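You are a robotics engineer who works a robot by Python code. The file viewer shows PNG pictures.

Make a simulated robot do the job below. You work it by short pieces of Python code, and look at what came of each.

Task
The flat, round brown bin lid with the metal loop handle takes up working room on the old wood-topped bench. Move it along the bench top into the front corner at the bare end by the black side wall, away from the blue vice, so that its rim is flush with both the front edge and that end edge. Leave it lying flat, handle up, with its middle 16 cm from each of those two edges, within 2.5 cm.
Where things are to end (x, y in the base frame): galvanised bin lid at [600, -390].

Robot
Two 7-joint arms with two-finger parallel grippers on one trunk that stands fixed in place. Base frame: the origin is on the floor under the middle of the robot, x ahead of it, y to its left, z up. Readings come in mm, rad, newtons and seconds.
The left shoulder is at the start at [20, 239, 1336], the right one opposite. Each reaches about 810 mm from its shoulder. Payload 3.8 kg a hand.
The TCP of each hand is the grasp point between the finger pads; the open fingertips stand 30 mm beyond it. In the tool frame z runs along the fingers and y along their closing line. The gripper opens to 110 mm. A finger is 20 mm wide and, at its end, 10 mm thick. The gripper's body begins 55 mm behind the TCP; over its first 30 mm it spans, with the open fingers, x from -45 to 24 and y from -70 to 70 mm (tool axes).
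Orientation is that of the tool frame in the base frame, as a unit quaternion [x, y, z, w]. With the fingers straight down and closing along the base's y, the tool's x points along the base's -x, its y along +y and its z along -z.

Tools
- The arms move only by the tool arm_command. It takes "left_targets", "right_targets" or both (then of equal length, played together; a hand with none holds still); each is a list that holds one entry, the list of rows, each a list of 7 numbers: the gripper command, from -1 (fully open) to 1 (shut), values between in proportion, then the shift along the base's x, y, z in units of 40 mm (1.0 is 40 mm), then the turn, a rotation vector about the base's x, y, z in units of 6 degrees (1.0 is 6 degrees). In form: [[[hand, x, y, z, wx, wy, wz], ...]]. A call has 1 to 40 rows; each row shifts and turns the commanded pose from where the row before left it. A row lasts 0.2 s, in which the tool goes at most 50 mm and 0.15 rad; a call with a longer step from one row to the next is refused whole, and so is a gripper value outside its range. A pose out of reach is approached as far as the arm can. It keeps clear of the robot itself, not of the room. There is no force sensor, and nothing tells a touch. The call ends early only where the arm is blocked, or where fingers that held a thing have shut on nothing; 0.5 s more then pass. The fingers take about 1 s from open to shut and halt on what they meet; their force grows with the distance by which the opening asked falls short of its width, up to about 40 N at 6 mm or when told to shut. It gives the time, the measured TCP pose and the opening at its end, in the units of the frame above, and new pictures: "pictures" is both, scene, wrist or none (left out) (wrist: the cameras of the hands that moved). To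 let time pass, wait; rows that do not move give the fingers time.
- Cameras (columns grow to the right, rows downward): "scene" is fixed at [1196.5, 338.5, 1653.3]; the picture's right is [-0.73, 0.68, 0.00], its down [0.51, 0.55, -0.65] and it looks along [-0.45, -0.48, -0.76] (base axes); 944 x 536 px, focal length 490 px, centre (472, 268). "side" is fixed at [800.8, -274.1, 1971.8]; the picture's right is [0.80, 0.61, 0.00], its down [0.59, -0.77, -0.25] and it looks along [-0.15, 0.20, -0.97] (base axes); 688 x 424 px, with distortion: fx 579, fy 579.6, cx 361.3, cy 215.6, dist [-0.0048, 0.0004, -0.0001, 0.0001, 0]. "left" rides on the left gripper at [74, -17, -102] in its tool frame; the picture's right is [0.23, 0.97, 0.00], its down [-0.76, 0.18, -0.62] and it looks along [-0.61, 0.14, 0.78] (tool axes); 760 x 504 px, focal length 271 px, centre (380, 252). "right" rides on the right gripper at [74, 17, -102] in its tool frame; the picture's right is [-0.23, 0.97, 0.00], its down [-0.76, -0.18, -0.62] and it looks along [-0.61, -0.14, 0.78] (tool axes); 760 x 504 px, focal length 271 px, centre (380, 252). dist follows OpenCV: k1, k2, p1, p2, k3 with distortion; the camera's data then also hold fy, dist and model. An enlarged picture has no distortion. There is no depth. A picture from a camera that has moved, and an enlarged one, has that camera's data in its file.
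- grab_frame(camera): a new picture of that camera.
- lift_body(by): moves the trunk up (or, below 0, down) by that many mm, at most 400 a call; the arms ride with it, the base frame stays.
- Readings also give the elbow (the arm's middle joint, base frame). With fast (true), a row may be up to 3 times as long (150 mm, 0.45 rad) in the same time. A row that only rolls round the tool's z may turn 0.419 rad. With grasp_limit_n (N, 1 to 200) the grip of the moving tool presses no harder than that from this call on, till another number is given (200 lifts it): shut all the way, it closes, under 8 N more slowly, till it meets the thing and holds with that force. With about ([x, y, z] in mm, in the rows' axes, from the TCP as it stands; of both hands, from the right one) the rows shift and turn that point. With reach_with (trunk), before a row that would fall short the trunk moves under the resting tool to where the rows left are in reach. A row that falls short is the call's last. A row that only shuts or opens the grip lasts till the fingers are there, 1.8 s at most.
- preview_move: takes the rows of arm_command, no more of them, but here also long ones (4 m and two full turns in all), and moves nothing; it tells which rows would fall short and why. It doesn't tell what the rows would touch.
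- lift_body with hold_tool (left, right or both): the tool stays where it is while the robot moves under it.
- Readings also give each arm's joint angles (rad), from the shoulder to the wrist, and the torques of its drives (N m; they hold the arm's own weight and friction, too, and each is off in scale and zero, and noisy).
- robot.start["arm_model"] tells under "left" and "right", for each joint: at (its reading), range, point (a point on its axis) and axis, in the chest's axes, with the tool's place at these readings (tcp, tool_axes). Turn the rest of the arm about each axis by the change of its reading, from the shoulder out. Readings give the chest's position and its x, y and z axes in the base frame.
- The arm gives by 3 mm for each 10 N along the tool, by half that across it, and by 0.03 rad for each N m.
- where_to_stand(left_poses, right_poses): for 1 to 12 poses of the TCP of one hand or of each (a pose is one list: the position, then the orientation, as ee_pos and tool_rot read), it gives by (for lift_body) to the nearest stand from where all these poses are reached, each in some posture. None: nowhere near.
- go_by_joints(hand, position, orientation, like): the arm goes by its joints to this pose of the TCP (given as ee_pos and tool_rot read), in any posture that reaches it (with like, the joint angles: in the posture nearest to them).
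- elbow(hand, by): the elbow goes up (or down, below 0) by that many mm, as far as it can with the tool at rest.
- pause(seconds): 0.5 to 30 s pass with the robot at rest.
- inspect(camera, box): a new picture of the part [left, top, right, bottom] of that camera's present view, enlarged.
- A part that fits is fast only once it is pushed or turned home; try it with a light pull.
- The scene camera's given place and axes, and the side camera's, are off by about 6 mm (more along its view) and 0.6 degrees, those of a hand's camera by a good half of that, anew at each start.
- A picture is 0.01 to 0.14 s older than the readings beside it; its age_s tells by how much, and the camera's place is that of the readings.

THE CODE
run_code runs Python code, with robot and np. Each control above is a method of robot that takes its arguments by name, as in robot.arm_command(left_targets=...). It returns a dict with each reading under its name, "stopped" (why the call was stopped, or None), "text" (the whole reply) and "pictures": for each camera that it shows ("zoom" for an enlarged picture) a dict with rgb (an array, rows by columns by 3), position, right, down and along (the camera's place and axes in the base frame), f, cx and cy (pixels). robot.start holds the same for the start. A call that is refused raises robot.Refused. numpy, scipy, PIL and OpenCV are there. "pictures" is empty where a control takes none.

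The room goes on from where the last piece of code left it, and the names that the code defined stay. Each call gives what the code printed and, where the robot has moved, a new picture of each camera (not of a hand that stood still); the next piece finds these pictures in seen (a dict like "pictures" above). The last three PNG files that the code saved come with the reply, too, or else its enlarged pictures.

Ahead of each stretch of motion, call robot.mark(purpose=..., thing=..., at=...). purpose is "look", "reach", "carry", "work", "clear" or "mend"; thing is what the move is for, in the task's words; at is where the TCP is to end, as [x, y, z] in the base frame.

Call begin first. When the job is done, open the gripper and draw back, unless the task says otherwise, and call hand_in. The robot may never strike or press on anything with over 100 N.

Request:
begin()

```text
The code runs in /workdir/runs/start0.
time: 0.0
left_ee_pos: [420.1, -27.0, 1198.7]
left_tool_rot: [0.001, 1.0, 0.001, 0.0]
left_width: 110.1
left_joint angles: [1.637, 0.157, -1.494, 1.553, -1.506, 1.658, -1.738]
left_joint torques: [14.69, 0.29, 7.78, -0.27, -0.02, 0.06, -0.02]
left_elbow: [343.2, 260.1, 1362.7]
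right_ee_pos: [366.5, -411.7, 1125.1]
right_tool_rot: [-0.001, 1.0, 0.0, 0.0]
right_width: 110.2
right_joint angles: [0.408, 1.058, -0.166, 1.993, 1.229, -2.007, 0.494]
right_joint torques: [8.12, 9.9, 5.68, 1.74, 0.12, -0.07, 0.1]
right_elbow: [111.8, -517.6, 1198.9]
trunk travel left (down, up): [-432.0, 138.0]
chest position: [-0.2, -0.1, 1335.0]
chest axes: [[1.0, 0.0, 0.0], [0.0, 1.0, 0.0], [0.0, 0.0, 1.0]]
at 0 s; pictures: scene, right, left, side
```

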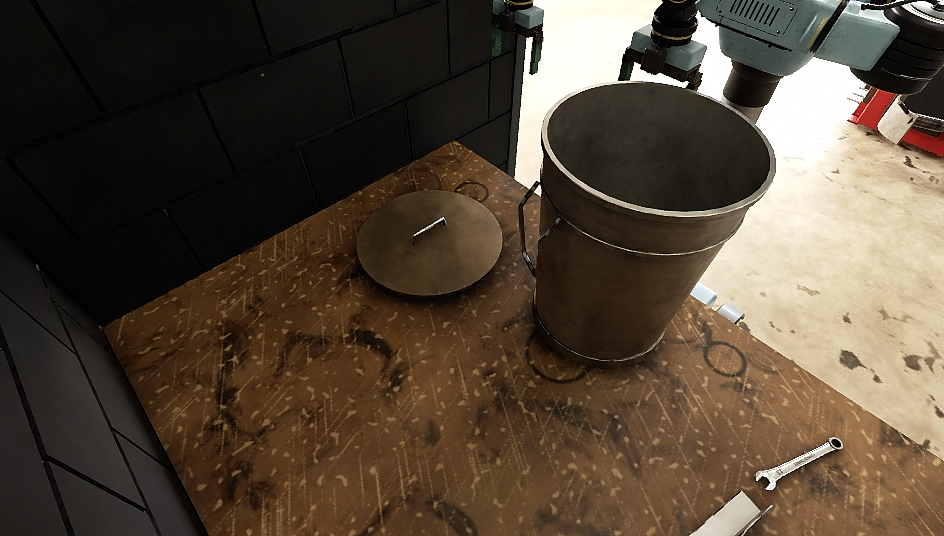

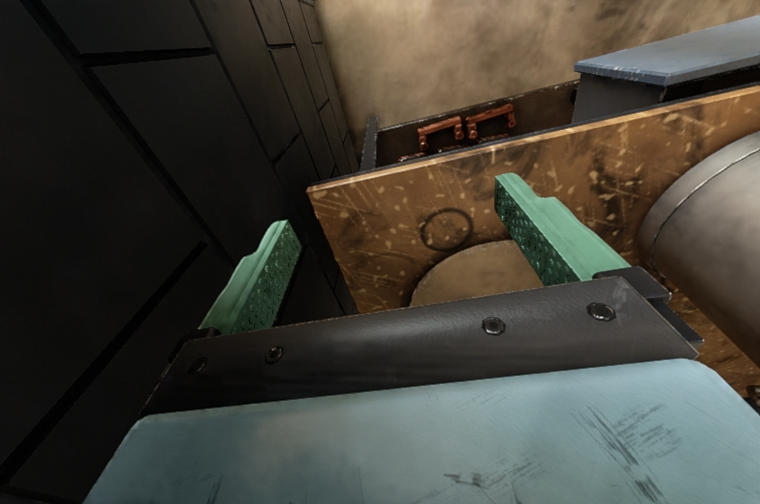

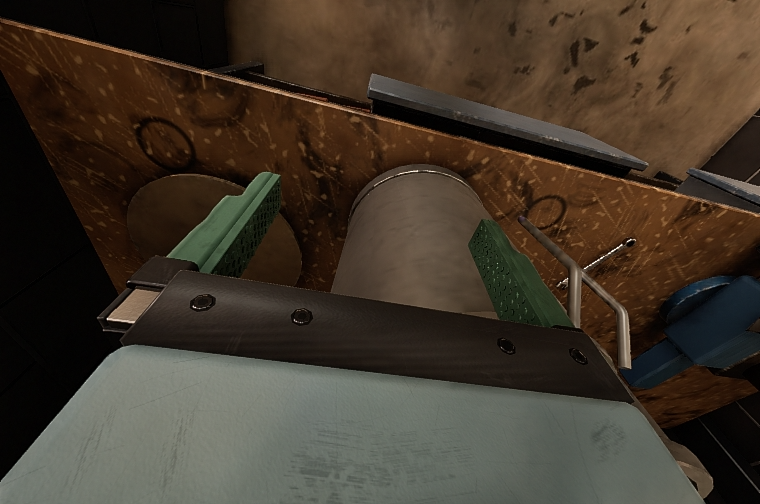

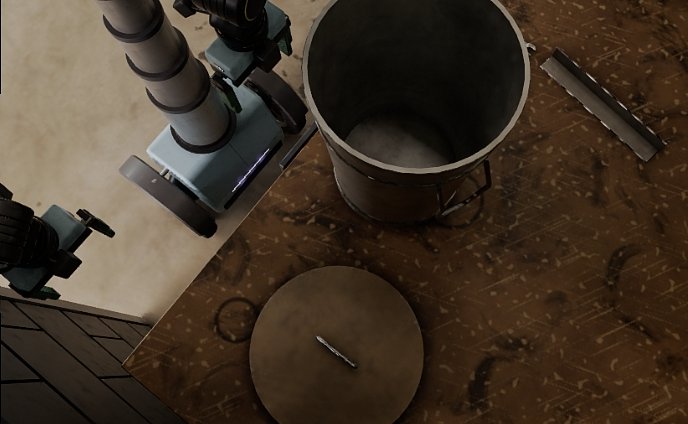

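```python
from PIL import Image
print(robot.start.keys())
for k,v in robot.start['pictures'].items():
    print(k,{a:(b if a!='rgb' else b.shape) for a,b in v.items()})
print(robot.start['arm_model'])
z1=robot.inspect(camera='scene',box=[340,120,540,320])
z2=robot.inspect(camera='side',box=[230,240,450,424])
z3=robot.inspect(camera='scene',box=[395,200,465,260])
for i,z in enumerate([z1,z2,z3]):
    p=z['pictures']['zoom']; print({a:(b if a!='rgb' else b.shape) for a,b in p.items()})
    Image.fromarray(p['rgb']).save(f'z{i}.png')
```

```text
dict_keys(['stopped', 'text', 'time', 'left_ee_pos', 'left_tool_rot', 'left_width', 'left_joint angles', 'left_joint torques', 'left_elbow', 'right_ee_pos', 'right_tool_rot', 'right_width', 'right_joint angles', 'right_joint torques', 'right_elbow', 'trunk travel left (down, up)', 'chest position', 'chest axes', 'pictures', 'arm_model'])
scene {'position': array([1196.5,  338.5, 1653.3]), 'right': array([-0.7328,  0.6805,  0.    ]), 'down': array([ 0.5144,  0.5539, -0.6546]), 'along': array([-0.4455, -0.4797, -0.756 ]), 'f': 489.6, 'cx': 472.0, 'cy': 268.0, 'age_s': 0.022, 'rgb': (536, 944, 3)}
right {'position': array([ 290.9, -394.3, 1226.3]), 'right': array([ 0.2226,  0.9749, -0.002 ]), 'down': array([ 0.7619, -0.1727,  0.6243]), 'along': array([ 0.6083, -0.1405, -0.7812]), 'f': 271.2, 'cx': 380.0, 'cy': 252.0, 'age_s': 0.031, 'rgb': (504, 760, 3)}
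left {'position': array([ 347.4,  -46.2, 1297.3]), 'right': array([-2.279e-01,  9.737e-01,  8.000e-04]), 'down': array([0.7611, 0.1776, 0.6238]), 'along': array([ 0.6072,  0.1428, -0.7815]), 'f': 271.2, 'cx': 380.0, 'cy': 252.0, 'age_s': 0.035, 'rgb': (504, 760, 3)}
side {'position': array([ 800.8, -274.1, 1971.8]), 'right': array([0.7954, 0.6061, 0.    ]), 'down': array([ 0.5874, -0.7709, -0.2465]), 'along': array([-0.1494,  0.1961, -0.9691]), 'f': 579.0, 'cx': 361.3, 'cy': 215.6, 'fy': 579.6, 'dist': array([-0.0048,  0.0004, -0.0001,  0.0001,  0.    ]), 'model': 'radial', 'age_s': 0.03, 'rgb': (424, 688, 3)}
{'left': {'at': [1.63747, 0.15638, -1.494, 1.55387, -1.50604, 1.65894, -1.7387], 'range': [[-1.15192, 2.96706], [-0.40143, 2.56563], [-2.56563, 2.56563], [0.03491, 2.51327], [-2.86234, 2.86234], [-2.00713, 2.00713], [-3.00197, 3.00197]], 'point': [[20.0, 169.8, 0.0], [20.0, 238.8, 0.0], [115.3, 253.9, 6.4], [342.2, 259.9, 23.8], [387.1, 171.5, 34.1], [420.8, -27.3, 51.9], [420.8, -27.3, -3.1]], 'axis': [[0.0, -1.0, 0.0], [-0.0667, 0.0, 0.9978], [-0.9856, -0.1558, -0.0658], [0.0784, -0.0759, -0.994], [-0.1665, 0.9821, -0.0881], [0.9859, 0.1671, -0.0001], [0.0001, 0.0001, 1.0]], 'slides': [False, False, False, False, False, False, False], 'tcp': [420.8, -27.3, -138.1], 'tool_axes': [[-1.0, 0.0001, 0.0001], [0.0001, 1.0, -0.0001], [-0.0001, -0.0001, -1.0]]}, 'right': {'at': [0.40876, 1.05732, -0.16493, 1.99317, 1.22819, -2.00643, 0.49375], 'range': [[-1.15192, 2.96706], [-0.40143, 2.56563], [-2.56563, 2.56563], [0.03491, 2.51327], [-2.86234, 2.86234], [-2.00713, 2.00713], [-3.00197, 3.00197]], 'point': [[20.0, -169.8, 0.0], [20.0, -238.8, 0.0], [38.9, -323.1, -43.6], [111.4, -517.2, -137.6], [204.3, -498.8, -106.4], [365.7, -411.6, -20.8], [365.7, -411.6, -75.8]], 'axis':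 [[0.0, -1.0, 0.0], [-0.9176, 0.0, -0.3975], [0.1953, -0.871, -0.4507], [-0.1908, -0.4845, 0.8537], [0.7974, 0.4306, 0.4226], [0.475, -0.88, 0.0003], [0.0008, 0.0001, -1.0]], 'slides': [False, False, False, False, False, False, False], 'tcp': [365.8, -411.6, -210.8], 'tool_axes': [[-1.0, -0.0012, -0.0008], [-0.0012, 1.0, 0.0001], [0.0008, 0.0001, -1.0]]}}
{'position': array([1196.5,  338.5, 1653.3]), 'right': array([-0.7328,  0.6805,  0.    ]), 'down': array([ 0.5144,  0.5539, -0.6546]), 'along': array([-0.4455, -0.4797, -0.756 ]), 'f': 1312.1, 'cx': 557.8, 'cy': 396.6, 'age_s': 0.022, 'rgb': (536, 944, 3)}
{'position': array([ 800.8, -274.1, 1971.8]), 'right': array([0.7954, 0.6061, 0.    ]), 'down': array([ 0.5874, -0.7709, -0.2465]), 'along': array([-0.1494,  0.1961, -0.9691]), 'f': 1323.2, 'cx': 392.6, 'cy': -55.8, 'age_s': 0.03, 'rgb': (420, 688, 3)}
{'position': array([1196.5,  338.5, 1653.3]), 'right': array([-0.7328,  0.6805,  0.    ]), 'down': array([ 0.5144,  0.5539, -0.6546]), 'along': array([-0.4455, -0.4797, -0.756 ]), 'f': 4373.7, 'cx': 847.2, 'cy': 607.5, 'age_s': 0.022, 'rgb': (536, 944, 3)}
at 0 s; pictures: z0.png, z1.png, z2.png
```

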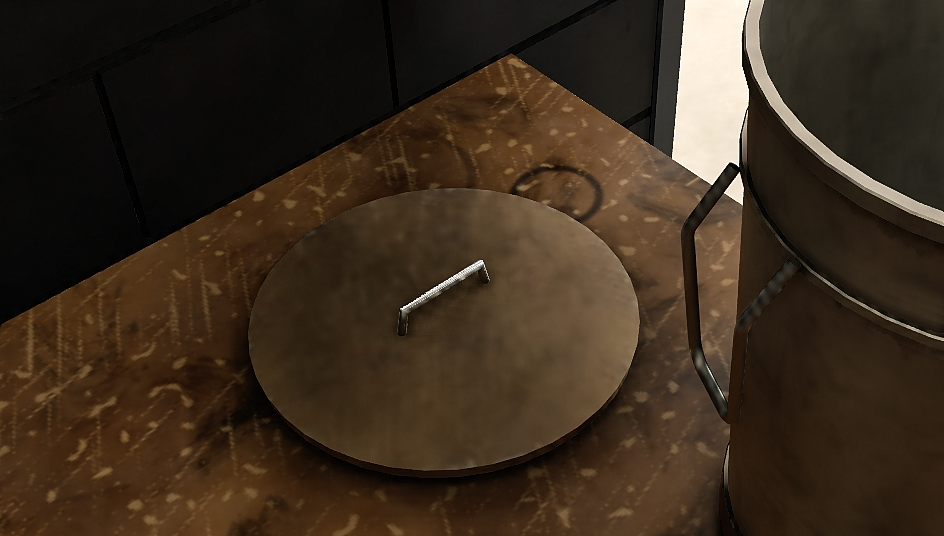

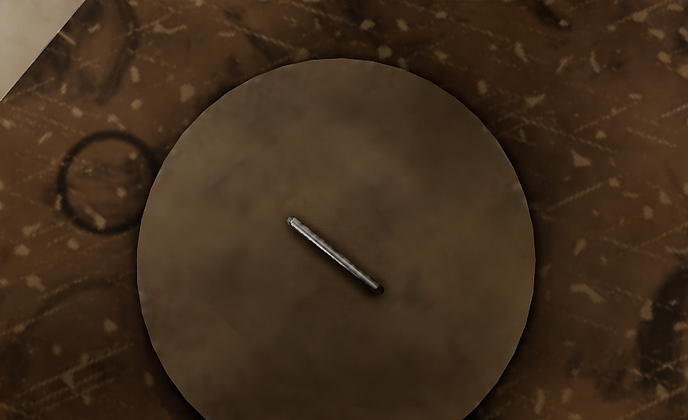

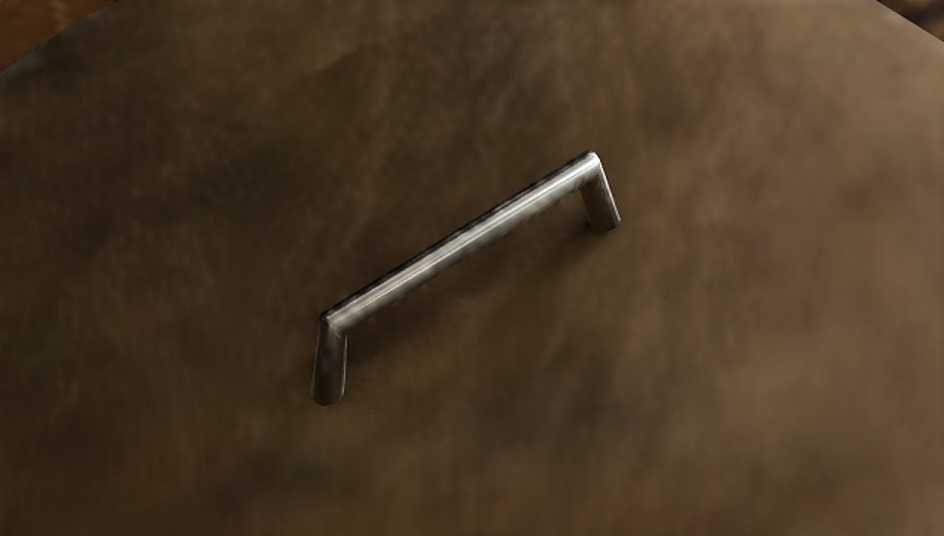

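```python
def ray(p,u,v):
    fy=p.get('fy',p['f'])
    d=p['along']+p['right']*(u-p['cx'])/p['f']+p['down']*(v-p['cy'])/fy
    return np.array(p['position'],float),d/np.linalg.norm(d)
def tri(*rs):
    A=np.zeros((3,3));b=np.zeros(3)
    for o,d in rs:
        M=np.eye(3)-np.outer(d,d);A+=M;b+=M@o
    x=np.linalg.solve(A,b)
    return x.round(1),[round(float(np.linalg.norm(np.cross(x-o,d))),1) for o,d in rs]
def onz(p,u,v,z):
    o,d=ray(p,u,v);return o+d*(z-o[2])/d[2]
def proj(p,x):
    r=np.array(x)-p['position'];zz=r@p['along']
    return np.array([p['cx']+p['f']*(r@p['right'])/zz,p['cy']+p.get('fy',p['f'])*(r@p['down'])/zz])
S=robot.start['pictures']
Z1,Z2,Z3=[z['pictures']['zoom'] for z in (z1,z2,z3)]
print('far end',tri(ray(Z3,331,323),ray(Z2,379,289)))
print('near end',tri(ray(Z3,591,163),ray(Z2,292,222)))
print('corner',tri(ray(Z1,511,54),ray(S['side'],122,366),ray(S['right'],307,189)))
print('corner',tri(ray(Z1,511,54),ray(S['side'],122,366)))
print('ring',tri(ray(Z1,557,194),ray(Z2,108,182),ray(S['right'],446,229),ray(S['left'],165,143)))
a=robot.inspect(camera='side',box=[100,260,330,424])['pictures']['zoom']
b=robot.inspect(camera='right',box=[280,140,580,340])['pictures']['zoom']
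c=robot.inspect(camera='left',box=[0,0,380,300])['pictures']['zoom']
for i,p in enumerate([a,b,c]):
    Image.fromarray((255*(p['rgb']/255.)**0.65).astype(np.uint8)).save(f'y{i}.png')
```

```text
far end (array([ 792.5, -283. ,  912.3]), [4.4, 4.4])
near end (array([ 708.2, -284.7,  909.1]), [3.1, 3.1])
corner (array([ 443.6, -546. ,  852.4]), [3.7, 5.7, 5.1])
corner (array([ 445.9, -546.6,  856.5]), [3.9, 3.9])
ring (array([ 558.6, -349.7,  852.8]), [2.9, 6.8, 5.3, 3.6])
at 0 s; pictures: y0.png, y1.png, y2.png
```

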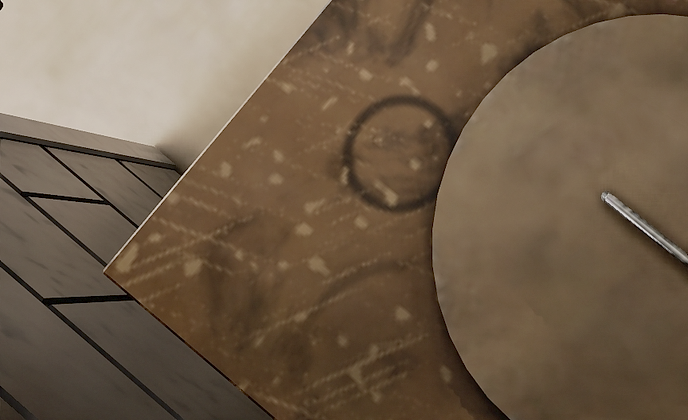

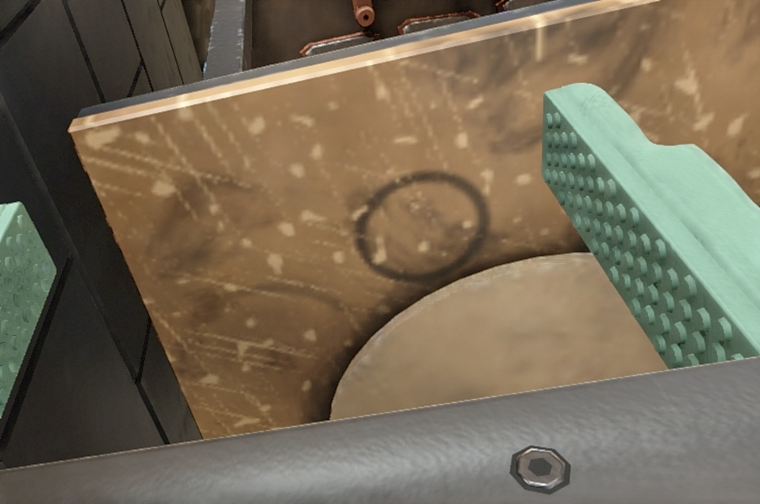

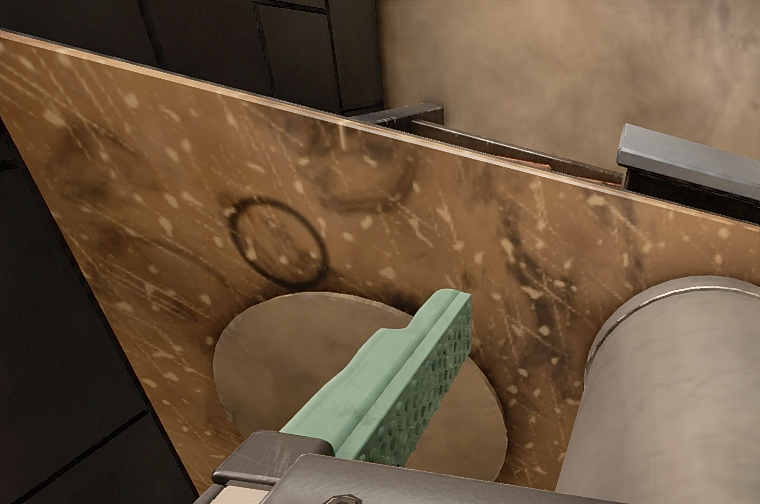

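```python
import cv2
def rect(p,z,x0=400,x1=950,y0=-600,y1=-50,s=1.0):
    xs=np.arange(x0,x1,s);ys=np.arange(y0,y1,s)
    Y,X=np.meshgrid(ys,xs)
    R=np.stack([X,Y,np.full_like(X,z)],-1)-p['position']
    zz=R@p['along']
    u=p['cx']+p['f']*(R@p['right'])/zz;v=p['cy']+p.get('fy',p['f'])*(R@p['down'])/zz
    im=cv2.remap(p['rgb'],u.astype(np.float32),v.astype(np.float32),cv2.INTER_CUBIC)
    return (255*(im/255.)**0.65).astype(np.uint8)
sd=robot.inspect(camera='side',box=[100,170,500,424])['pictures']['zoom']
rr=robot.inspect(camera='right',box=[280,70,700,340])['pictures']['zoom']
ims=[rect(p,850.) for p in (Z1,sd,rr,c)]
Image.fromarray(np.vstack([np.hstack(ims[:2]),np.hstack(ims[2:])])).save('r.png')
```

```text
at 0 s; pictures: r.png
```

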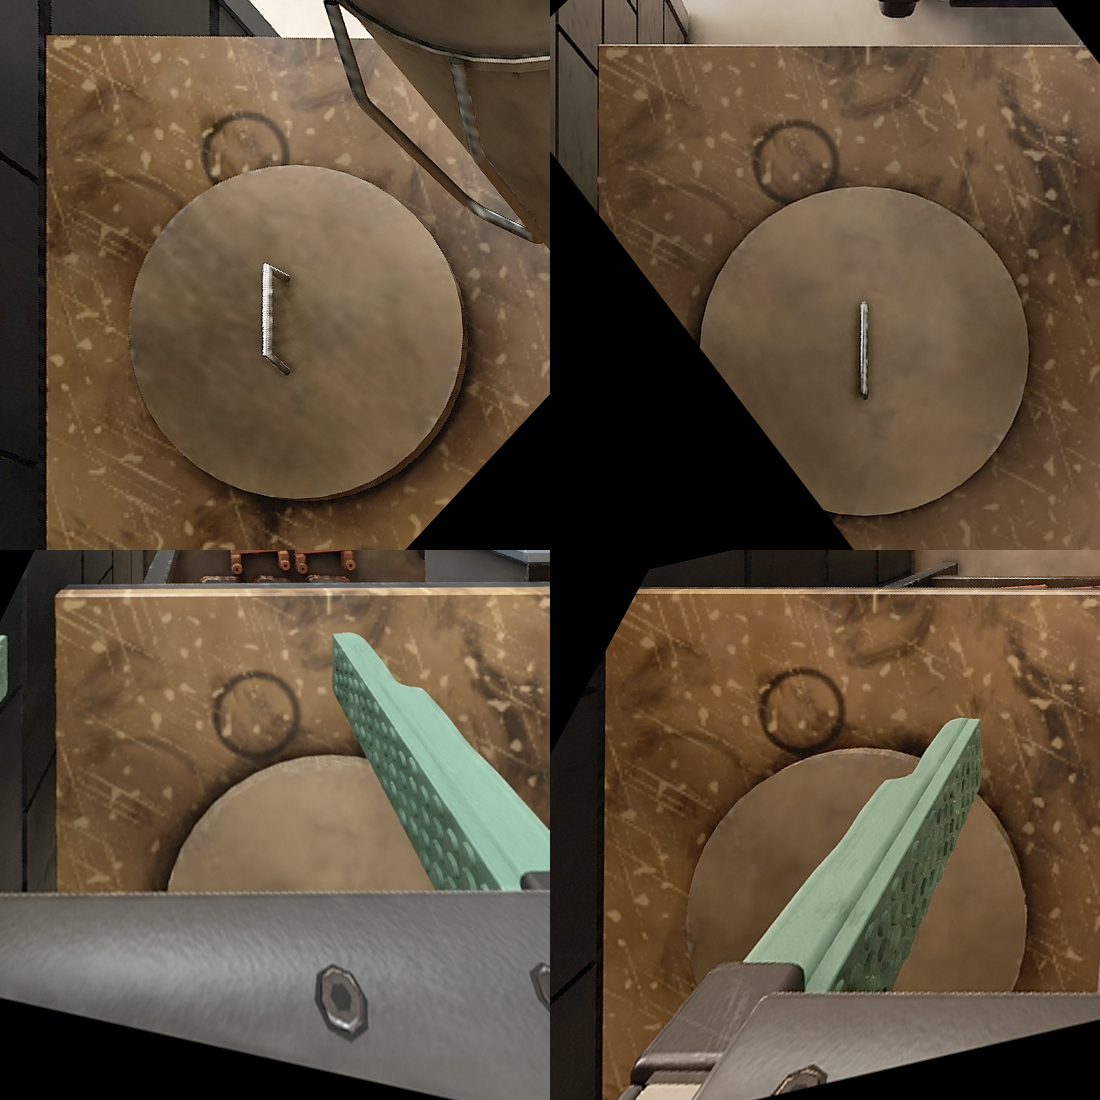

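```python
from scipy.optimize import least_squares
from scipy.spatial.transform import Rotation as Rot
sc=robot.inspect(camera='scene',box=[200,120,760,440])['pictures']['zoom']
sd2=robot.grab_frame(camera='side')['pictures']['side']
lf=robot.grab_frame(camera='left')['pictures']['left']
cams={'scene':sc,'side':sd2,'right':rr,'left':lf}
x0,y0=400,-600
def g(p):
    im=cv2.cvtColor(rect(p,850.,x0,1200,y0,500),cv2.COLOR_RGB2GRAY).astype(np.float32)
    return cv2.GaussianBlur(im,(0,0),1.5)-cv2.GaussianBlur(im,(0,0),10)
G={k:g(p) for k,p in cams.items()}
obs=[]
h=24;m=22
for i in range(74,750,35):
  for j in range(80,1050,35):
    X,Y=x0+i,y0+j
    if np.hypot(X-750,Y+285)<200 or np.hypot(X-640,Y-30)<170: continue
    uv=proj(sd2,[X,Y,850])
    if not(20<uv[0]<668 and 20<uv[1]<404): continue
    T=G['side'][i-h:i+h+1,j-h:j+h+1]
    o={'side':uv}
    for k in ('scene','right','left'):
        W=G[k][i-h-m:i+h+m+1,j-h-m:j+h+m+1]
        if W.std()<0.5: continue
        r=cv2.matchTemplate(W,T,cv2.TM_CCOEFF_NORMED)
        _,mx,_,l=cv2.minMaxLoc(r)
        if mx>0.72 and 0<l[0]<2*m and 0<l[1]<2*m:
            def sub(a,b,c): return 0.5*(a-c)/(a-2*b+c)
            dx=sub(*r[l[1]-1:l[1]+2,l[0]]);dy=sub(*r[l[1],l[0]-1:l[0]+2])
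            o[k]=proj(cams[k],[X+l[1]-m+dx,Y+l[0]-m+dy,850])
    if len(o)>1: obs.append(((X,Y),o))
print(len(obs),{k:sum(k in o for _,o in obs) for k in cams})
names=list(cams)
def corr(p,d):
    R=Rot.from_rotvec(d[3:]).as_matrix();q=dict(p)
    q['position']=p['position']+d[:3]
    for k in('right','down','along'):q[k]=R@p[k]
    return q
sig={'scene':(6,.0105),'side':(6,.0105),'right':(3.5,.006),'left':(3.5,.006)}
def res(v):
    C={k:corr(cams[k],v[1+6*i:7+6*i]) for i,k in enumerate(names)}
    r=[]
    for i,k in enumerate(names):
        d=v[1+6*i:7+6*i];r+=list(d[:3]/sig[k][0])+list(d[3:]/sig[k][1])
    for _,o in obs:
        P=np.array([onz(C[k],*o[k],v[0]) for k in o])[:,:2]
        r+=list(((P-P.mean(0))/1.0).ravel())
    return np.array(r)
sol=least_squares(res,np.r_[850,np.zeros(24)],loss='soft_l1',x_scale=np.r_[1,np.tile([1,1,1,.001,.001,.001],4)])
v=sol.x;print(v[0],v[1:].reshape(4,6).round(4),np.std(res(v)[24:]))
D={k:v[1+6*i:7+6*i] for i,k in enumerate(names)}
ZB=v[0]
Z1c,Z3c,Z2c,ac,bc,cc=corr(Z1,D['scene']),corr(Z3,D['scene']),corr(Z2,D['side']),corr(a,D['side']),corr(b,D['right']),corr(c,D['left'])
print('far end',tri(ray(Z3c,331,323),ray(Z2c,375,286)))
print('near end',tri(ray(Z3c,591,163),ray(Z2c,294,223)))
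print('far foot',tri(ray(Z3c,328,394),ray(Z2c,379,290)))
print('near foot',tri(ray(Z3c,605,220),ray(Z2c,291,221)))
print('corner',tri(ray(Z1c,511,54),ray(ac,105,272),ray(bc,72,132)))
Sc,Dc=corr(S['scene'],D['scene']),corr(S['side'],D['side'])
print('bin handle',tri(ray(Sc,521,207),ray(Dc,441,213)),tri(ray(Sc,524,250),ray(Dc,489,186)))
def circ(sets,z0):
    def r(w): return np.concatenate([[np.hypot(*(onz(p,u,vv,w[2])[:2]-w[:2]))-w[3] for u,vv in pts] for p,pts in sets])
    s=least_squares(r,z0);return s.x.round(1),r(s.x).round(1)
print('lid',circ([(Z1c,[(249,335),(444,188),(639,318),(440,471),(300,435),(580,428)]),(Z2c,[(137,260),(335,58),(536,258),(197,117),(480,120)])],[750,-285,870,160]))
print('bin',circ([(Sc,[(541,135),(640,81),(776,165),(680,218)]),(Dc,[(302,65),(415,173),(530,65)])],[640,30,1200,160]))
```

```text
110 {'scene': 88, 'side': 110, 'right': 36, 'left': 44}
851.9059009885193 [[-1.9877e+00 -5.6040e-01  2.0534e+00  5.7000e-03 -2.6000e-03  1.3000e-03]
 [ 4.2020e-01  1.7913e+00 -3.4640e-01  4.3000e-03  2.9000e-03 -1.2000e-03]
 [ 9.2330e-01 -9.3600e-01 -2.9482e+00 -2.0000e-04  4.3000e-03 -6.3000e-03]
 [-3.9580e-01  5.1560e-01  1.9620e+00 -1.0000e-04  1.6000e-03  2.2000e-03]] 0.11922072539736311
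far end (array([ 789.3, -278.9,  908.4]), [0.5, 0.5])
near end (array([ 708.8, -278.9,  908.5]), [1.2, 1.2])
far foot (array([ 793. , -279.3,  886.1]), [1.0, 1.0])
near foot (array([ 704.3, -279.5,  885.6]), [0.8, 0.8])
corner (array([ 443.7, -543.2,  850.8]), [0.9, 1.0, 0.3])
bin handle (array([ 760. ,  -23.9, 1143.4]), [3.5, 3.5]) (array([ 804.8,   45.3, 1139. ]), [11.5, 11.5])
lid (array([ 749.3, -278.7,  874.4,  161. ]), array([-1.6,  1.2, -0. , -0.8,  1.5,  1.3, -0.3, -0.7,  0.4, -0.2, -0.8]))
bin (array([ 620.7,   89. , 1259.6,  155.7]), array([-0. ,  0.9, -0.7,  1.3, -0.3, -0.6, -0.5]))
at 0 s; pictures: 010_zoom.png
```

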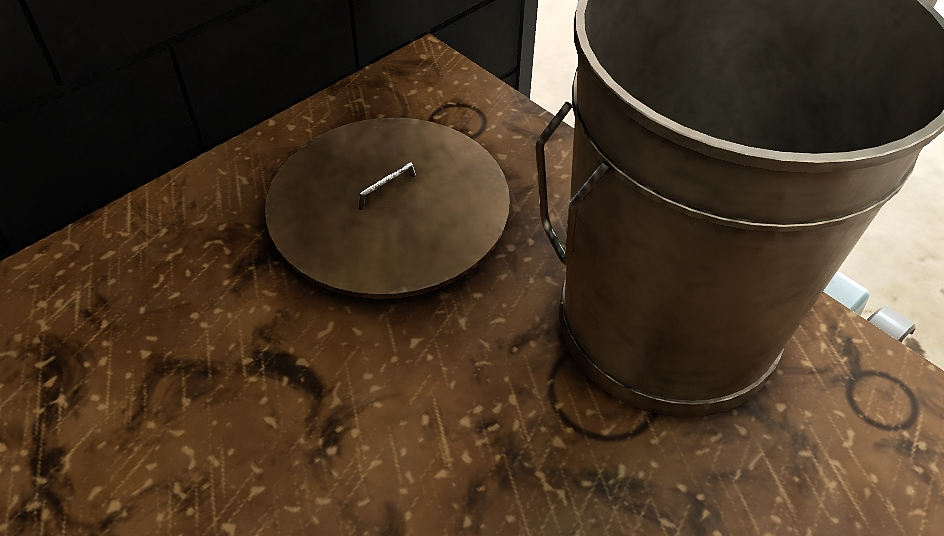

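```python
print('wall foot',onz(ac,178,170,0),onz(ac,157,146,0))
R0=Rot.from_quat([0,1,0,0])
def Q(th): return (Rot.from_euler('y',-th,degrees=True)*R0)
for th in (0,30,35,40,45,50,55):
    q=Q(th).as_quat().tolist()
    r=robot.where_to_stand(right_poses=[[749,-279,919]+q,[735,-279,960]+q,[602,-386,919]+q])
    print(th,Q(th).apply([0,0,1]).round(2),r['text'])
p1=robot.inspect(camera='side',box=[0,160,160,320])['pictures']['zoom']
p2=robot.inspect(camera='side',box=[160,0,350,130])['pictures']['zoom']
p3=robot.inspect(camera='scene',box=[470,0,740,130])['pictures']['zoom']
for i,p in enumerate([p1,p2,p3]):
    Image.fromarray((255*(p['rgb']/255.)**0.55).astype(np.uint8)).save(f'y{i}.png')
```

```text
wall foot [ 160.2730486 -597.9149812    0.       ] [ 117.25756945 -591.62373119    0.        ]
0 [ 0.  0. -1.] by: None
30 [ 0.5   0.   -0.87] by: None
35 [ 0.57  0.   -0.82] by: None
40 [ 0.64  0.   -0.77] by: None
45 [ 0.71  0.   -0.71] by: None
50 [ 0.77  0.   -0.64] by: -300.0
55 [ 0.82  0.   -0.57] by: -300.0
at 0 s; pictures: scene, side, y0.png, y1.png, y2.png
```

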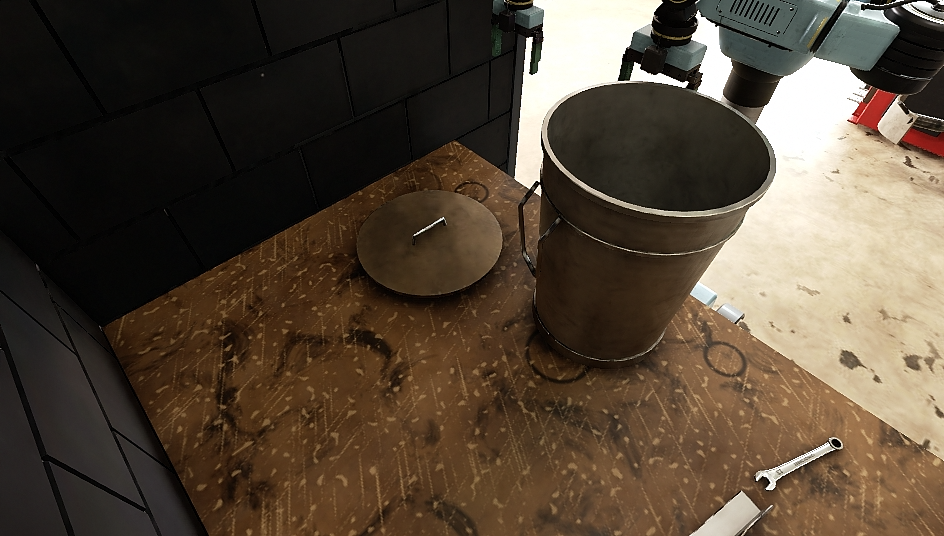

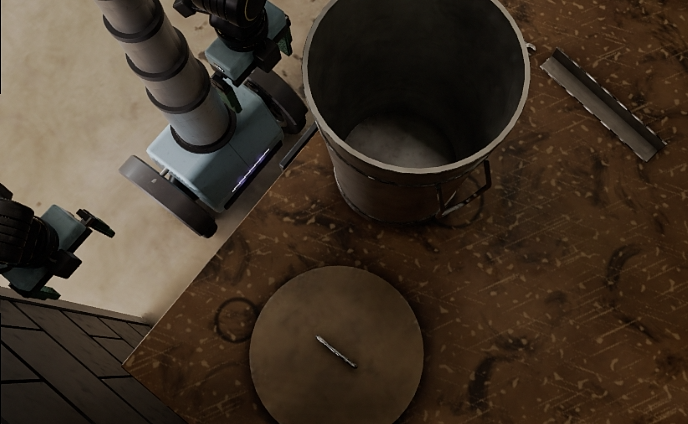

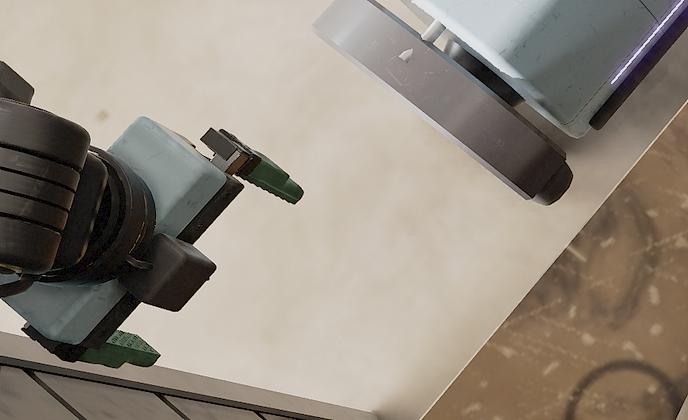

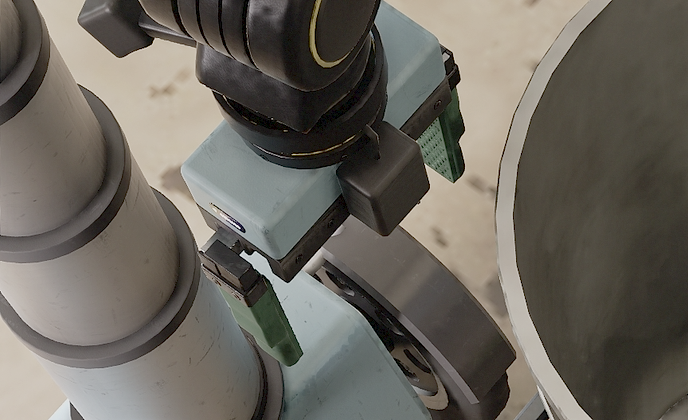

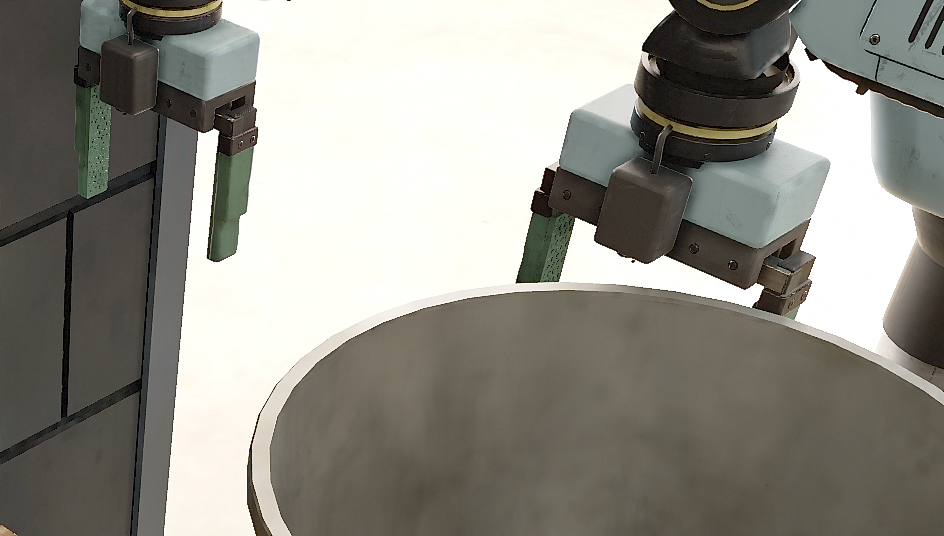

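```python
for th in (40,45,48,50,55,60,65):
    q=Q(th).as_quat().tolist()
    print(th,[ (x,robot.where_to_stand(right_poses=[[x,-279,919]+q])['text']) for x in (715,725,735,745)])
AM=robot.start['arm_model']
def fk(side,qv,chest_z):
    M=AM[side];Rt=np.eye(3);t=np.zeros(3);pts=[]
    for i in range(7):
        p=np.array(M['point'][i]);ax=np.array(M['axis'][i]);ax=ax/np.linalg.norm(ax)
        pts.append(Rt@p+t)
        Ri=Rot.from_rotvec(ax*(qv[i]-M['at'][i])).as_matrix()
        t=t+Rt@(p-Ri@p);Rt=Rt@Ri
    off=np.array([0,0,chest_z])
    return Rt@np.array(M['tcp'])+t+off,Rt@np.array(M['tool_axes']).T,np.array(pts)+off
for e in (0.035,0.2,0.3,0.4,0.5,0.6,0.8):
    qv=np.array(AM['right']['at']);qv[3]=e
    P=fk('right',qv,0)[2];print(e,np.linalg.norm(P[5]-P[1]).round(1))
print(robot.preview_move(right_targets=[[[0,(740-366.5)/40,(-279+411.7)/40,(919-1125)/40,0,-50/6,0]]])['text'])
for dz in (120,150,180,210,240):
  for th in (45,50):
    print(dz,th,robot.preview_move(right_targets=[[[0,(740-366.5)/40,(-279+411.7)/40,(917+dz-1125)/40,0,-th/6,0]]])['text'])
```

```text
40 [(715, 'by: -200.0'), (725, 'by: -200.0'), (735, 'by: None'), (745, 'by: None')]
45 [(715, 'by: -300.0'), (725, 'by: -300.0'), (735, 'by: -300.0'), (745, 'by: None')]
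48 [(715, 'by: -300.0'), (725, 'by: -300.0'), (735, 'by: -300.0'), (745, 'by: -300.0')]
50 [(715, 'by: -300.0'), (725, 'by: -300.0'), (735, 'by: -300.0'), (745, 'by: -300.0')]
55 [(715, 'by: -300.0'), (725, 'by: -300.0'), (735, 'by: -300.0'), (745, 'by: -300.0')]
60 [(715, 'by: -300.0'), (725, 'by: -300.0'), (735, 'by: -300.0'), (745, 'by: -300.0')]
65 [(715, 'by: -300.0'), (725, 'by: -300.0'), (735, 'by: -300.0'), (745, 'by: -300.0')]
0.035 620.9
0.2 622.8
0.3 621.9
0.4 619.4
0.5 615.4
0.6 609.8
0.8 594.2
right hand would fall short: row 1 (row 1: the arm is stretched; short by 30.0 mm and 0.052 rad; the last pose is in reach with the trunk moved by -100.0 mm; with reach_with the robot looks for a place from which the rows are in reach)
120 45 every row is in reach
120 50 every row is in reach
150 45 every row is in reach
150 50 every row is in reach
180 45 every row is in reach
180 50 every row is in reach
210 45 every row is in reach
210 50 every row is in reach
240 45 every row is in reach
240 50 every row is in reach
at 0 s; pictures: scene, side
```

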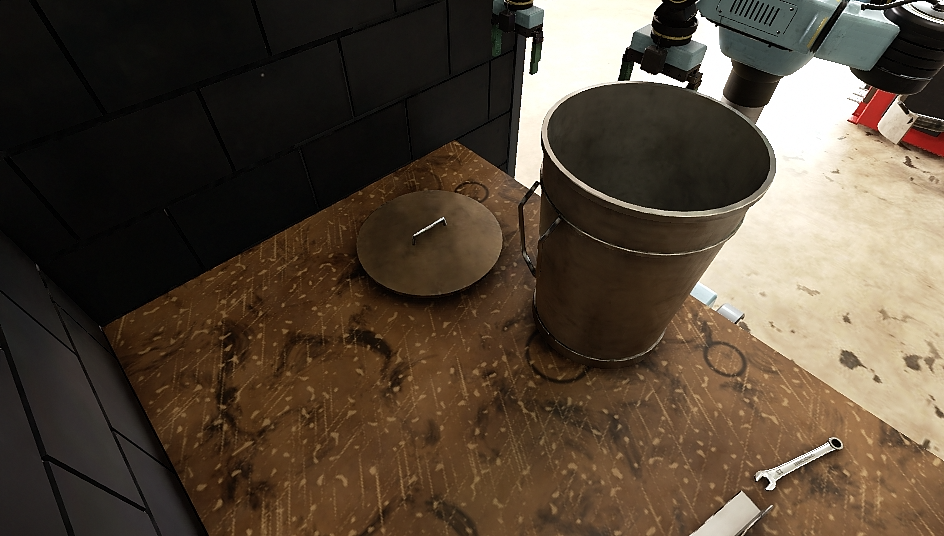

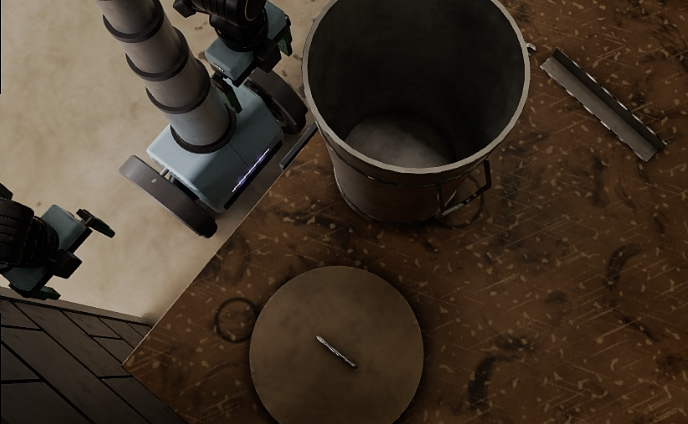

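```python
def show(r):
    print(r['stopped'],{k:r[k] for k in ('time','right_ee_pos','right_tool_rot','right_width','right_elbow','right_joint torques','left_ee_pos','left_elbow','chest position') if k in r})
def rows(d,rot=(0,0,0),n=8,g0=-1,g1=None):
    g1=g0 if g1 is None else g1
    t=np.linspace(0,1,n+1);s=3*t**2-2*t**3;ds=np.diff(s)
    return [[float(g0+(g1-g0)*t[i+1])]+list(map(float,np.array(d)*ds[i]/40))+list(map(float,np.array(rot)*ds[i]/6)) for i in range(n)]
PRE=np.array([700,-279,962.])
robot.mark(purpose='reach',thing='bin lid',at=PRE.tolist())
r=robot.lift_body(by=-180,hold_tool='left');show(r)
if r['stopped'] is None and r['chest position'][2]<1185:
    R1=rows(PRE-np.array(r['right_ee_pos']),(0,-48,0),12,-1,0.1)
    pv=robot.preview_move(right_targets=[R1+rows([38,0,-42],n=4,g0=0.1)+rows([-147,-107,0],n=10,g0=0.1)])['text'];print(pv)
    if 'every row' in pv:
        r=robot.arm_command(right_targets=[R1]);show(r)
else: print(r['text'])
```

```text
None {'time': 3.4, 'right_ee_pos': [365.4, -411.5, 945.5], 'right_tool_rot': [-0.001, 1.0, 0.0, 0.001], 'right_width': 110.2, 'right_elbow': [107.5, -517.5, 1021.7], 'right_joint torques': [7.73, 9.87, 5.5, 1.52, 0.05, 0.01, 0.06], 'left_ee_pos': [420.1, -27.0, 1199.2], 'left_elbow': [321.1, 232.0, 1276.2], 'chest position': [0.3, 0.7, 1154.9]}
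every row is in reach
None {'time': 6.2, 'right_ee_pos': [700.7, -278.1, 962.3], 'right_tool_rot': [0.0, 0.914, -0.001, 0.405], 'right_width': 49.1, 'right_elbow': [283.8, -369.6, 1017.0], 'right_joint torques': [15.86, 2.97, 5.06, 4.46, -0.16, 0.68, 0.11], 'left_ee_pos': [420.2, -26.9, 1198.7], 'left_elbow': [321.1, 232.0, 1276.2], 'chest position': [0.3, 0.7, 1155.2]}
at 6 s; pictures: scene, right, side
```

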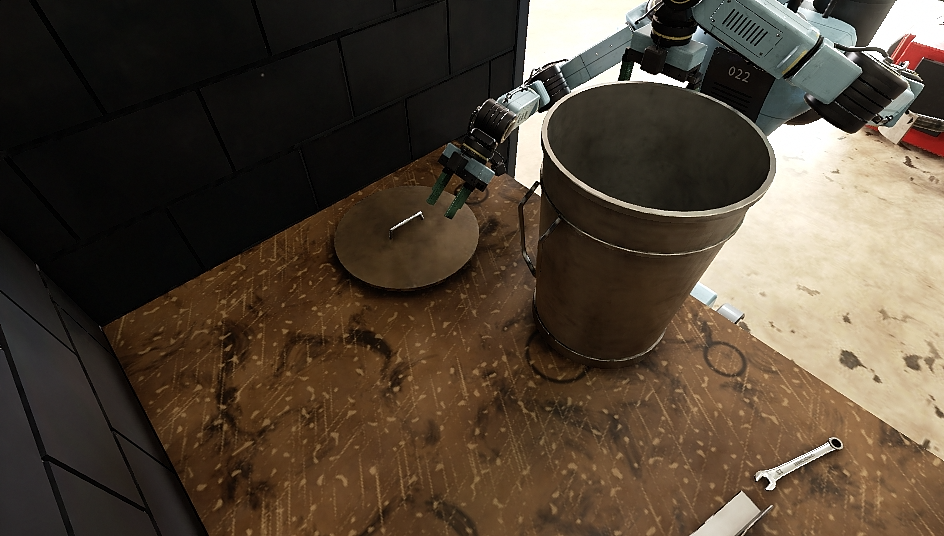

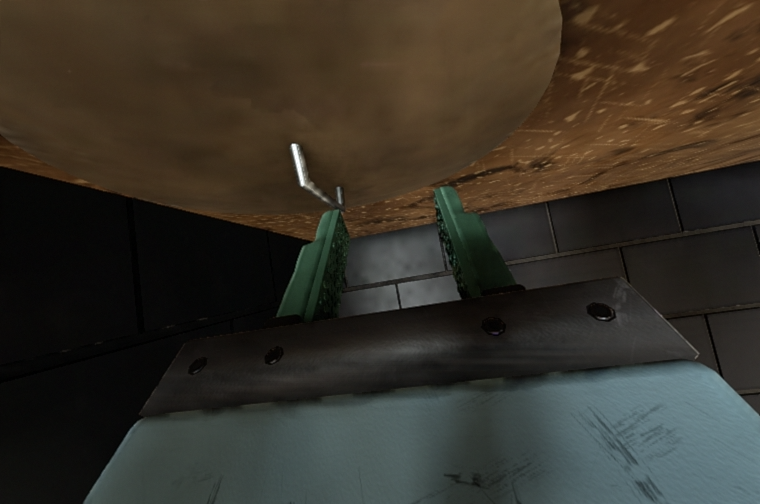

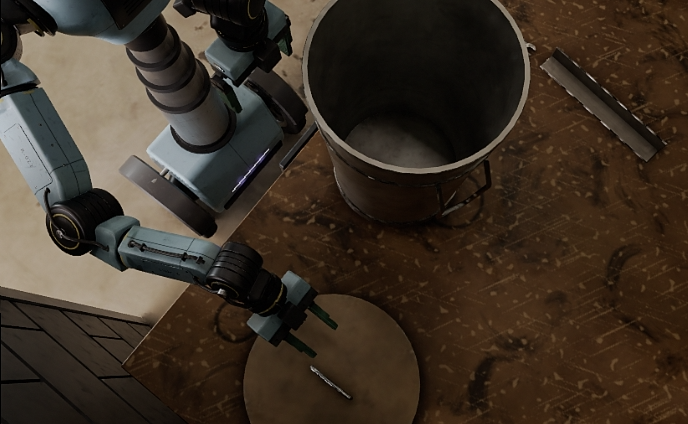

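```python
n1=robot.inspect(camera='scene',box=[372,195,442,255])['pictures']['zoom']
n2=robot.inspect(camera='side',box=[270,300,400,424])['pictures']['zoom']
n3=robot.inspect(camera='right',box=[250,120,470,260])['pictures']['zoom']
for i,p in enumerate([n1,n2,n3]):
    Image.fromarray((255*(p['rgb']/255.)**0.65).astype(np.uint8)).save(f'y{i}.png')
```

```text
at 6 s; pictures: y0.png, y1.png, y2.png
```

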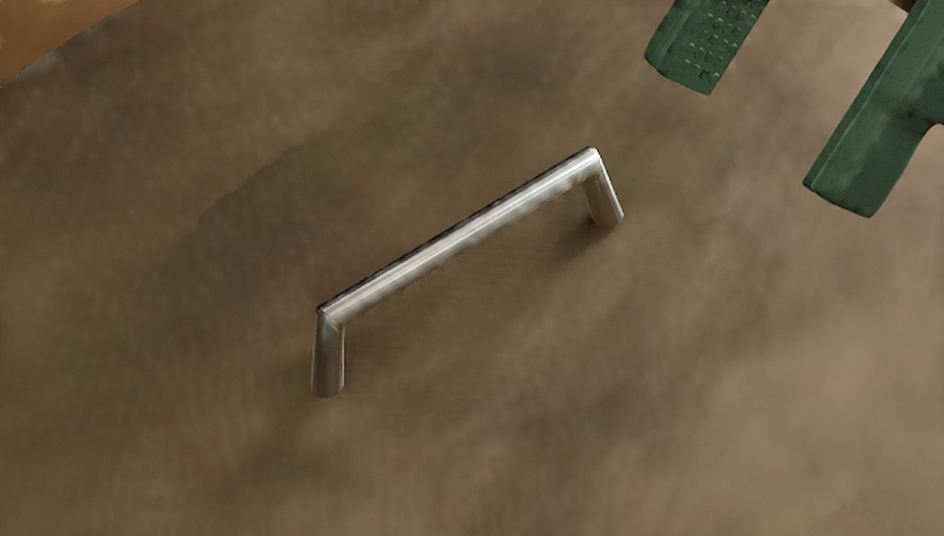

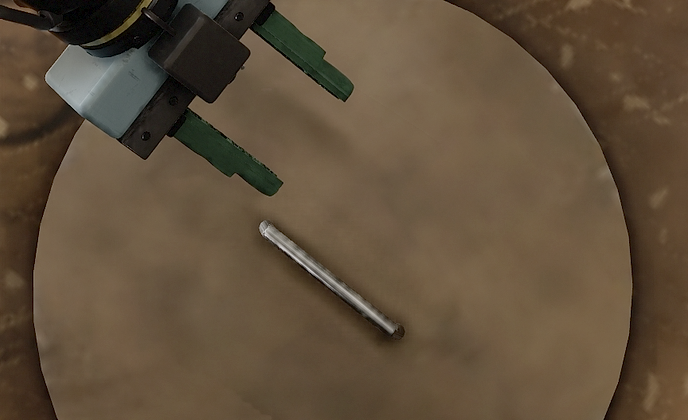

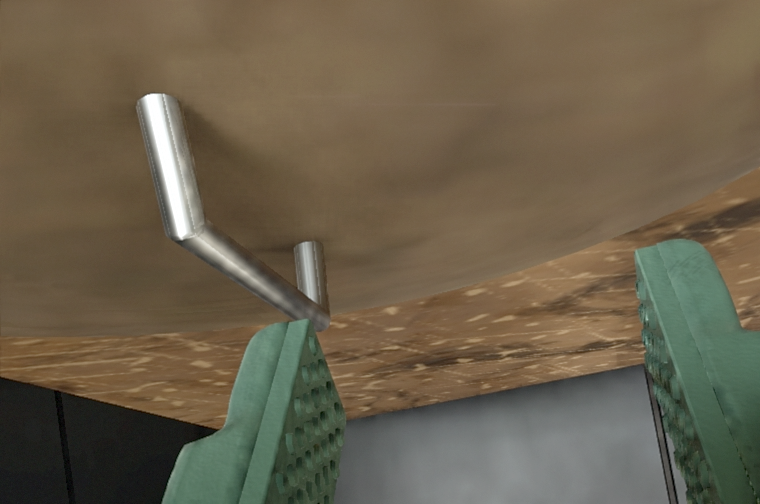

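```python
n1c,n2c=corr(n1,D['scene']),corr(n2,D['side'])
print('far',tri(ray(n1c,329,317),ray(n2c,394,330)),tri(ray(n1c,329,317),ray(n2c,394,330),ray(n3,316,318)))
print('near',tri(ray(n1c,591,159),ray(n2c,268,229)),tri(ray(n1c,591,159),ray(n2c,268,229),ray(n3,187,231)))
print('near foot',tri(ray(n1c,609,216),ray(n3,158,104)),'far foot',tri(ray(n1c,327,386),ray(n3,309,246)))
print('tips',tri(ray(n1c,678,72),ray(n2c,275,188)),tri(ray(n1c,839,197),ray(n2c,346,92)))
T=np.array(r['right_ee_pos']);Rr=Rot.from_quat(r['right_tool_rot'])
print('model',T+Rr.apply([0,-29,30]),T+Rr.apply([0,29,30]))
for th in (48,52,55,58):
  for x in (755,765,770):
    print(th,x,robot.preview_move(right_targets=[rows(np.array([x,-327,918])-T,(0,48-th,0),5,0.1)])['text'])
```

```text
far (array([ 816.4, -325.8,  909.1]), [1.3, 1.3]) (array([ 816.6, -325.6,  910.1]), [1.4, 1.3, 0.4])
near (array([ 734. , -326.3,  908.4]), [0.2, 0.2]) (array([ 734.7, -325.6,  910.7]), [1.0, 0.8, 0.7])
near foot (array([ 731.1, -325.5,  888.2]), [0.6, 0.6]) far foot (array([ 819.6, -324.8,  889.2]), [0.5, 0.5])
tips (array([ 724.3, -304.9,  944.9]), [3.0, 3.0]) (array([ 724. , -245.4,  945. ]), [2.5, 2.5])
model [ 722.89954133 -307.15481368  942.20029437] [ 722.94654851 -249.15492975  942.09420905]
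48 755 every row is in reach
48 765 every row is in reach
48 770 every row is in reach
52 755 every row is in reach
52 765 every row is in reach
52 770 every row is in reach
55 755 every row is in reach
55 765 every row is in reach
55 770 every row is in reach
58 755 every row is in reach
58 765 every row is in reach
58 770 every row is in reach
at 6 s; pictures: scene, side
```

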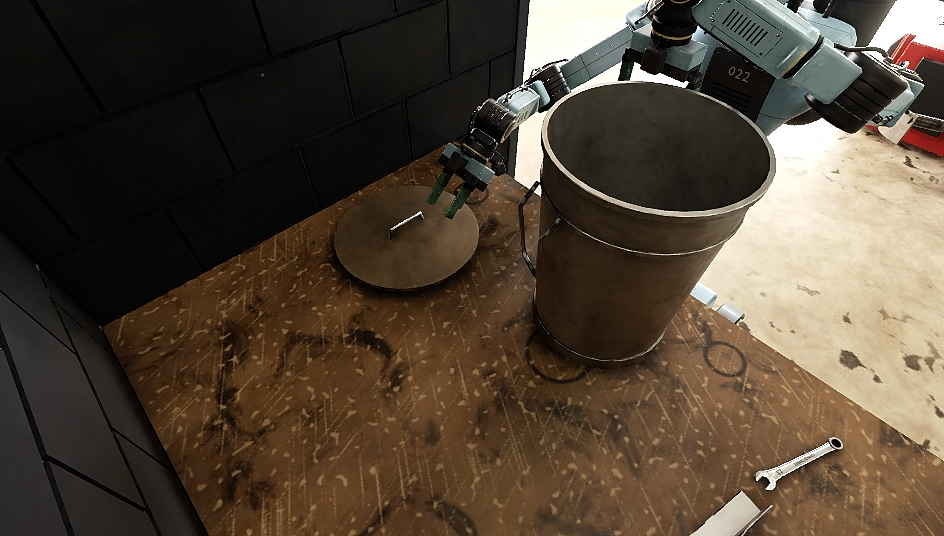

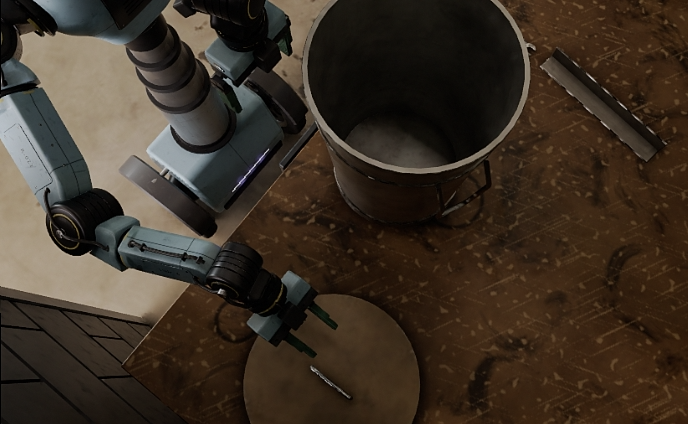

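```python
GR=np.array([761,-327.5,919.])
def ss(t,a,b):
    u=np.clip((t-a)/(b-a),0,1);return 3*u**2-2*u**3
t=np.linspace(0,1,8);d=GR-T
P=np.stack([d[0]*ss(t,0,1),d[1]*ss(t,0,.6),d[2]*ss(t,.3,1),0*t,-4*ss(t,0,.8),0*t],1)
R2=[[0.1]+(dp/np.array([40,40,40,6,6,6])).tolist() for dp in np.diff(P,axis=0)]
robot.mark(purpose='reach',thing='bin lid',at=GR.tolist())
r=robot.arm_command(right_targets=[R2]);show(r)
n1=robot.inspect(camera='scene',box=[362,175,452,265])['pictures']['zoom']
n2=robot.inspect(camera='side',box=[270,300,400,424])['pictures']['zoom']
for i,p in enumerate([n1,n2]):
    Image.fromarray((255*(p['rgb']/255.)**0.65).astype(np.uint8)).save(f'y{i}.png')
```

```text
None {'time': 8.0, 'right_ee_pos': [759.1, -328.3, 918.1], 'right_tool_rot': [-0.002, 0.9, 0.0, 0.437], 'right_width': 49.1, 'right_elbow': [309.7, -329.6, 1048.1], 'right_joint torques': [17.59, 2.51, 2.83, 5.11, -0.02, 0.67, 0.14], 'left_ee_pos': [420.2, -26.8, 1198.6], 'left_elbow': [319.0, 232.3, 1279.0], 'chest position': [0.3, 0.8, 1155.2]}
at 8 s; pictures: scene, right, side, y0.png, y1.png
```

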